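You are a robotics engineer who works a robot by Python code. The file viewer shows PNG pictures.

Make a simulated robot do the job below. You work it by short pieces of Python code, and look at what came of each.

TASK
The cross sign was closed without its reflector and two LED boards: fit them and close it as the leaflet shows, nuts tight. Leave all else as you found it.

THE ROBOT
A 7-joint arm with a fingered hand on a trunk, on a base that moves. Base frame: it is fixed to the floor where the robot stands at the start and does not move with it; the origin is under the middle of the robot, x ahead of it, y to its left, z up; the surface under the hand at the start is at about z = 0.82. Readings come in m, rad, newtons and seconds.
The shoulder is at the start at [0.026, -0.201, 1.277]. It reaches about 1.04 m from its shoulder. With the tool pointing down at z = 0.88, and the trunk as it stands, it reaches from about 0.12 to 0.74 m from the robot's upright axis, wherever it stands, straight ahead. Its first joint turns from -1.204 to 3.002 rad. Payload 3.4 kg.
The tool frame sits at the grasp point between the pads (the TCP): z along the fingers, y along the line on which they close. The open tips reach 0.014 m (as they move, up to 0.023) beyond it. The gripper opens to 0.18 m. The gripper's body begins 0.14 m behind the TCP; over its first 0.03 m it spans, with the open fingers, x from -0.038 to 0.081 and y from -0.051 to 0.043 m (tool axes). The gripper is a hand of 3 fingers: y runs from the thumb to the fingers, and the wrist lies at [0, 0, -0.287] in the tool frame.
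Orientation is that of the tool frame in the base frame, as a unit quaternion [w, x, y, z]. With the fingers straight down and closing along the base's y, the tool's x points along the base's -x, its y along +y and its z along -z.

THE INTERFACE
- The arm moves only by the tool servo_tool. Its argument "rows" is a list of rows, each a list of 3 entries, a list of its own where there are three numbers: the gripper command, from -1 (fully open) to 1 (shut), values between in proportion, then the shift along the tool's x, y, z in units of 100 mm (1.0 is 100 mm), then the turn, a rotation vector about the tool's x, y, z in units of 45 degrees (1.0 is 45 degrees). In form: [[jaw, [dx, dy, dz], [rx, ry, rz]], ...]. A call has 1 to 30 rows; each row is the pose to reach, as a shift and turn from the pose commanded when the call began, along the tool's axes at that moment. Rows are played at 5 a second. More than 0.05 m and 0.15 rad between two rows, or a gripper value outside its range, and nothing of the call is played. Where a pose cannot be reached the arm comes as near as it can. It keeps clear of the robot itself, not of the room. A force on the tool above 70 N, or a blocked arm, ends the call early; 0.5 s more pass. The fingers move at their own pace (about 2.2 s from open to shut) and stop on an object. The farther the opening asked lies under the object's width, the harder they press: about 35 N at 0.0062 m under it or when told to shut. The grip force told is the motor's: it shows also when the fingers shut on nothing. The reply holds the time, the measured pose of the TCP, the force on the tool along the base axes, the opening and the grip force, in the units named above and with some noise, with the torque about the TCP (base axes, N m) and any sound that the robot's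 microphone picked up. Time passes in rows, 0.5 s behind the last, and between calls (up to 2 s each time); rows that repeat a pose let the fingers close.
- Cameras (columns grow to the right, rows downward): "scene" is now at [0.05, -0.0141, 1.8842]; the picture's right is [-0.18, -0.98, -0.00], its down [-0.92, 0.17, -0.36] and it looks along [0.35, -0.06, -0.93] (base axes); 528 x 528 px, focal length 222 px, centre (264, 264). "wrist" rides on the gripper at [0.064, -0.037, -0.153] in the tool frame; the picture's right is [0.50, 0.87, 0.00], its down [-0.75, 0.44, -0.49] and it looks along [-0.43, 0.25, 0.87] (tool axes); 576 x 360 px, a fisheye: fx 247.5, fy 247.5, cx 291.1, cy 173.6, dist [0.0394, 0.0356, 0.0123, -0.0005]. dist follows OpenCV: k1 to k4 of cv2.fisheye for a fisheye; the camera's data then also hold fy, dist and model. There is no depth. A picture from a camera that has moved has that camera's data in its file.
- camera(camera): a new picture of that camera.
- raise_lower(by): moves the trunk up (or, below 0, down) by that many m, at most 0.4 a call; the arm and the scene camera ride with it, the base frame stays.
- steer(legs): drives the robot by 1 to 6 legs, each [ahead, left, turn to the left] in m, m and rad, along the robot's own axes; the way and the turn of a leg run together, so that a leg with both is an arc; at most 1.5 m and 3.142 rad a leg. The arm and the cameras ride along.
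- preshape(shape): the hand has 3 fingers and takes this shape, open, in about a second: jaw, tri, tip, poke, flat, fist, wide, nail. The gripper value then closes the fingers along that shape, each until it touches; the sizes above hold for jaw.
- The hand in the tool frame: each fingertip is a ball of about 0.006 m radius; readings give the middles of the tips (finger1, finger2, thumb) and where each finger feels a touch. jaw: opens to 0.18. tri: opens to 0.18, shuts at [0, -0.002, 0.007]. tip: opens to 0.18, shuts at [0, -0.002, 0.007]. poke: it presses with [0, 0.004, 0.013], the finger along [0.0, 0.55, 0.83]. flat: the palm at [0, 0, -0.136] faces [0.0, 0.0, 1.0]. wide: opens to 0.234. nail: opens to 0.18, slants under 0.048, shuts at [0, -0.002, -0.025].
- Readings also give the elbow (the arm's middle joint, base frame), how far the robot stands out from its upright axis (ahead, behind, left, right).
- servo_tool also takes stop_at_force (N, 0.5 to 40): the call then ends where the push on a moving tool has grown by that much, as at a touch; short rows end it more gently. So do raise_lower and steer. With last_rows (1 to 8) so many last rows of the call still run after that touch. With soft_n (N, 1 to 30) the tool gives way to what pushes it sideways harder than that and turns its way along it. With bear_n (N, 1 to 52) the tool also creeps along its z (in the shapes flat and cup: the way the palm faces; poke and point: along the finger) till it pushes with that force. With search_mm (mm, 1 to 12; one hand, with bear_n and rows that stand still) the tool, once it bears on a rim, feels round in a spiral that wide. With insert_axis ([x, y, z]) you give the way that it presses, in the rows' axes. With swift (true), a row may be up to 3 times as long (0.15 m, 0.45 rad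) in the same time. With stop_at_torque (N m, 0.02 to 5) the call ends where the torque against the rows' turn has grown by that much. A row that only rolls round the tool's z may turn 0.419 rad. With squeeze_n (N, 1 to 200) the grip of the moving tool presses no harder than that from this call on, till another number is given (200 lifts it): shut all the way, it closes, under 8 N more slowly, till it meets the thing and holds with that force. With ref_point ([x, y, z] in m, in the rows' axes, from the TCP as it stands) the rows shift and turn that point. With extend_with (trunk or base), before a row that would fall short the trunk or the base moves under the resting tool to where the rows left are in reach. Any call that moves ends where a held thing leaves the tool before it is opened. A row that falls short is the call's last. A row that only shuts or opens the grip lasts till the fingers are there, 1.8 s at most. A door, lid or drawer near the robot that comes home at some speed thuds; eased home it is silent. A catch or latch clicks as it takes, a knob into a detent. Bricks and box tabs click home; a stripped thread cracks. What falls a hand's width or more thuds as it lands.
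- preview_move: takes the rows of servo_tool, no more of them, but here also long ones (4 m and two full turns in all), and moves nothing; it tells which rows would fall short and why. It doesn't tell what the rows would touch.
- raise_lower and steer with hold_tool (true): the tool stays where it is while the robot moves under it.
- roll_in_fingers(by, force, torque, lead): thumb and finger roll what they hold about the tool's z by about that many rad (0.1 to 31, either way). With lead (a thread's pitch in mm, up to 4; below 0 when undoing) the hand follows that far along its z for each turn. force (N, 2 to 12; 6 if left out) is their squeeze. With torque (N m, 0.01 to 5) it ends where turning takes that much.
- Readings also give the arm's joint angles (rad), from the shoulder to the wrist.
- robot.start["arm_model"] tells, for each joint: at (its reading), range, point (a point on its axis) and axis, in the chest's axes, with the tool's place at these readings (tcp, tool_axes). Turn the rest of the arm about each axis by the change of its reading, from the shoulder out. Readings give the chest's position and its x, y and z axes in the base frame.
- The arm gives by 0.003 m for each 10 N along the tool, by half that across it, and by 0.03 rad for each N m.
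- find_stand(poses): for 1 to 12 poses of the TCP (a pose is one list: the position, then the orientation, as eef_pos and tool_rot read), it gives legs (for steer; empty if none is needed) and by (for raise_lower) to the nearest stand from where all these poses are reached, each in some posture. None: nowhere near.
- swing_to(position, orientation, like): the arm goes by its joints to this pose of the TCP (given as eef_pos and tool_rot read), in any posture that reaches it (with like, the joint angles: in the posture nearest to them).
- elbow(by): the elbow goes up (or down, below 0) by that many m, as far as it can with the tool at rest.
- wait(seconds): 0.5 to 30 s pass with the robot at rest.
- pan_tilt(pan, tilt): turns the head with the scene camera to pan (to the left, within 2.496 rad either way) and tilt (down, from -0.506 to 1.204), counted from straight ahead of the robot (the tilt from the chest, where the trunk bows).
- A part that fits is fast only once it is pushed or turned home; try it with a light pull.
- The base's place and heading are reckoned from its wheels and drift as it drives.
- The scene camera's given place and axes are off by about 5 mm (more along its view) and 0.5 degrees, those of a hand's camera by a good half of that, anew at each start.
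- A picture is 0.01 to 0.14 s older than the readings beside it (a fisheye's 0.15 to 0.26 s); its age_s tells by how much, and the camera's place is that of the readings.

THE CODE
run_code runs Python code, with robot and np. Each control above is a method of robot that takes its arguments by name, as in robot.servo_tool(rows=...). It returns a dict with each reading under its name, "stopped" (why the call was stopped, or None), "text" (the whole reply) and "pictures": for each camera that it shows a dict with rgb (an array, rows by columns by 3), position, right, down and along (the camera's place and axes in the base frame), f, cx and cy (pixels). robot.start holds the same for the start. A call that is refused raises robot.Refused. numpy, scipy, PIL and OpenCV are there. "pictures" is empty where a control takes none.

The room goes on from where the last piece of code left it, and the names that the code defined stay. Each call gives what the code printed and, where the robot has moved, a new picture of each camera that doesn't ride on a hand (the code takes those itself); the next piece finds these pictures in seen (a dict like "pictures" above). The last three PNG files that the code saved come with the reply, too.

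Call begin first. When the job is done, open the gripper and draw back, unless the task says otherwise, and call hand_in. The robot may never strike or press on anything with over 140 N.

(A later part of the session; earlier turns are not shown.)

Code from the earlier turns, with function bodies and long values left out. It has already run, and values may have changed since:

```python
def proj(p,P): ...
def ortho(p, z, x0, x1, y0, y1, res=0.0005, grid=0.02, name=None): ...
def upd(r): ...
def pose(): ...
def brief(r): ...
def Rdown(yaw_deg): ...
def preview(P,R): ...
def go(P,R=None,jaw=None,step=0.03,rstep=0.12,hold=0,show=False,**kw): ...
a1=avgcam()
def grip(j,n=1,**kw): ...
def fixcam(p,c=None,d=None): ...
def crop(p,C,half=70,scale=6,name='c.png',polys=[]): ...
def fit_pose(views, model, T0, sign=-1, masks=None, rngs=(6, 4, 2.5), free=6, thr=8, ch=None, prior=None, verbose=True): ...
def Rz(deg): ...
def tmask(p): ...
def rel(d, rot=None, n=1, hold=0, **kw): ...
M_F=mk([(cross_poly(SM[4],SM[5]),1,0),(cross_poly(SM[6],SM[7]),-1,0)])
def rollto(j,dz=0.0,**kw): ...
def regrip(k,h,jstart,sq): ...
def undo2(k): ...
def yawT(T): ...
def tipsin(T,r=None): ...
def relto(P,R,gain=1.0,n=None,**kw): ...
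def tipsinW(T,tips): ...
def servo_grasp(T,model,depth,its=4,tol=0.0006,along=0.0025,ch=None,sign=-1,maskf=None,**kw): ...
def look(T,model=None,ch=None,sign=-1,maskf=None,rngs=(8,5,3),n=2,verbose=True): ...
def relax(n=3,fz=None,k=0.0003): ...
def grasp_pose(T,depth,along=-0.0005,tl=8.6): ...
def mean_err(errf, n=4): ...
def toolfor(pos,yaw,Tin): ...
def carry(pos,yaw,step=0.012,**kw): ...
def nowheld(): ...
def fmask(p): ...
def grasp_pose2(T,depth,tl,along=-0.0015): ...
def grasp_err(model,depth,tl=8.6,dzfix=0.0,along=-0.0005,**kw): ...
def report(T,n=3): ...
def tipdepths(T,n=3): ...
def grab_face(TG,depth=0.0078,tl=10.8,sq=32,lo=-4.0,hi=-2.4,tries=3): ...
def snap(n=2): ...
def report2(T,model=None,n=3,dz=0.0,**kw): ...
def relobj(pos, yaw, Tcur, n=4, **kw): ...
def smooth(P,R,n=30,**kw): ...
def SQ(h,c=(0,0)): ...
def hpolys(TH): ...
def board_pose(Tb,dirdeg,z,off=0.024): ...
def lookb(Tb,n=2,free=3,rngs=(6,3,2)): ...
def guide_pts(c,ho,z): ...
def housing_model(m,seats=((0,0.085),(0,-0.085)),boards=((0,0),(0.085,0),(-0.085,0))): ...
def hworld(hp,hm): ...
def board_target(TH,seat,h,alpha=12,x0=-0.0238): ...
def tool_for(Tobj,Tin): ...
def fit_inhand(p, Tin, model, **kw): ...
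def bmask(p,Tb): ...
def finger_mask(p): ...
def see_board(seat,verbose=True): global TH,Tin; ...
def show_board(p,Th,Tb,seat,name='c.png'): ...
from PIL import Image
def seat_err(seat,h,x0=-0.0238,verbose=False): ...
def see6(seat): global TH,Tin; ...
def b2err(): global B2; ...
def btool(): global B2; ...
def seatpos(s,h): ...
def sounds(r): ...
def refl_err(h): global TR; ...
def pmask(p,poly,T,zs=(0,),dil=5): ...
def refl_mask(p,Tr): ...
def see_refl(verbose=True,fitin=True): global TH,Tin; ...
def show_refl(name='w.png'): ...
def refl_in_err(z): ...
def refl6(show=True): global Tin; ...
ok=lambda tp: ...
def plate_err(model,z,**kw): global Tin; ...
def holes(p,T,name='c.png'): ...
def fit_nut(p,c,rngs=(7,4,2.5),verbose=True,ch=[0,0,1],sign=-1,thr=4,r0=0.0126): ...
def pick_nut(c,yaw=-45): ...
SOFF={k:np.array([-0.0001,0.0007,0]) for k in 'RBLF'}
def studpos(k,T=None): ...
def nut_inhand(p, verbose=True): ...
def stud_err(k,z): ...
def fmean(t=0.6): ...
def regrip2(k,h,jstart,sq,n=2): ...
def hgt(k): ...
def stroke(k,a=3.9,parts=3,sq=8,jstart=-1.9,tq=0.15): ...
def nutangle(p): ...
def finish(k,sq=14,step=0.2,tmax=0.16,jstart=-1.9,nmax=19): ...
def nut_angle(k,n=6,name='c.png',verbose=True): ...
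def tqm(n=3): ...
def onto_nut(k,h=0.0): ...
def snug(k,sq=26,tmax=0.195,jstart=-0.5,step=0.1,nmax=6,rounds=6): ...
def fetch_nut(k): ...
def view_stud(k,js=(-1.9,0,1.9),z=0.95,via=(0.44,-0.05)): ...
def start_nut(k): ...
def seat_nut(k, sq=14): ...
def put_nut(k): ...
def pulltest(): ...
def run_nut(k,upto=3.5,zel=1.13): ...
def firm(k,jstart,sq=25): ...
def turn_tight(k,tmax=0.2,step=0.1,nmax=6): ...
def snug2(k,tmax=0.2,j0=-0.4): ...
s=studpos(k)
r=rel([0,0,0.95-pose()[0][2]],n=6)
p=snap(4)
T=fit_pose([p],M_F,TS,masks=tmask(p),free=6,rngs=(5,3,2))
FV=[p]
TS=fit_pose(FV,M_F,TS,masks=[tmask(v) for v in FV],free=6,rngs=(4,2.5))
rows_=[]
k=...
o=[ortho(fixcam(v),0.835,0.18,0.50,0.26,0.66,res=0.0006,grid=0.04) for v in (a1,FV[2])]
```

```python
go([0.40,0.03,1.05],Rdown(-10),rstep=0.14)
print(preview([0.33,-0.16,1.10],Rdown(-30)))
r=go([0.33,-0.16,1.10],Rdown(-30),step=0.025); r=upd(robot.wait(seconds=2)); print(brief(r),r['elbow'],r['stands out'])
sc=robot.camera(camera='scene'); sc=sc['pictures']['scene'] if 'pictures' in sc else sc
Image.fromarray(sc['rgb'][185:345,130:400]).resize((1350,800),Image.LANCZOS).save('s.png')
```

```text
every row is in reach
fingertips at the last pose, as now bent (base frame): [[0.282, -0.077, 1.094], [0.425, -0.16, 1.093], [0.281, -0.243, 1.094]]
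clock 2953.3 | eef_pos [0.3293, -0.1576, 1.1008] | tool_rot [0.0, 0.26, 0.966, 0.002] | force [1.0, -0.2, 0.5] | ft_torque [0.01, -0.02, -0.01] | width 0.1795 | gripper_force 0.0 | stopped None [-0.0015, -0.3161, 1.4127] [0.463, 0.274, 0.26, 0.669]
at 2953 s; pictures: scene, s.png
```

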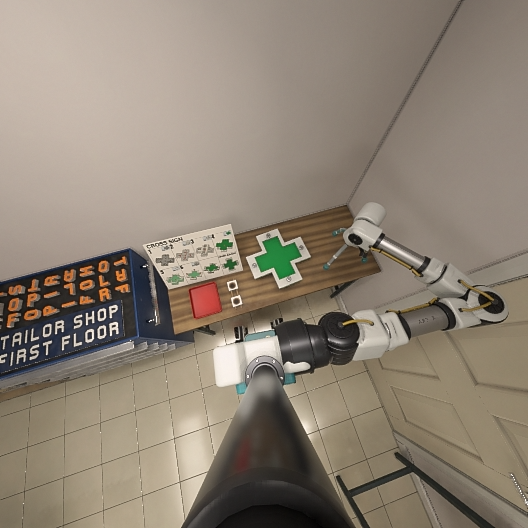

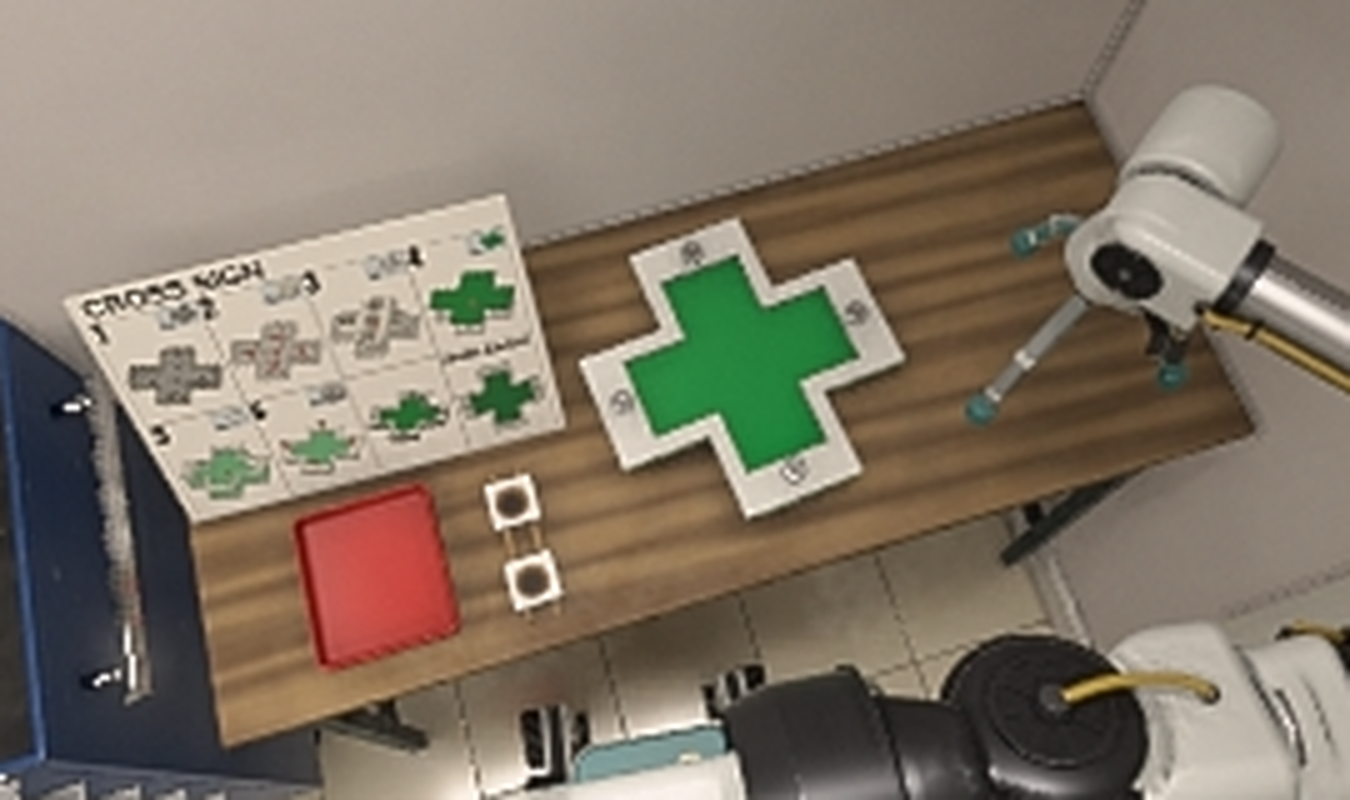

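Request:
hand_in()

```text
Handed in.
```

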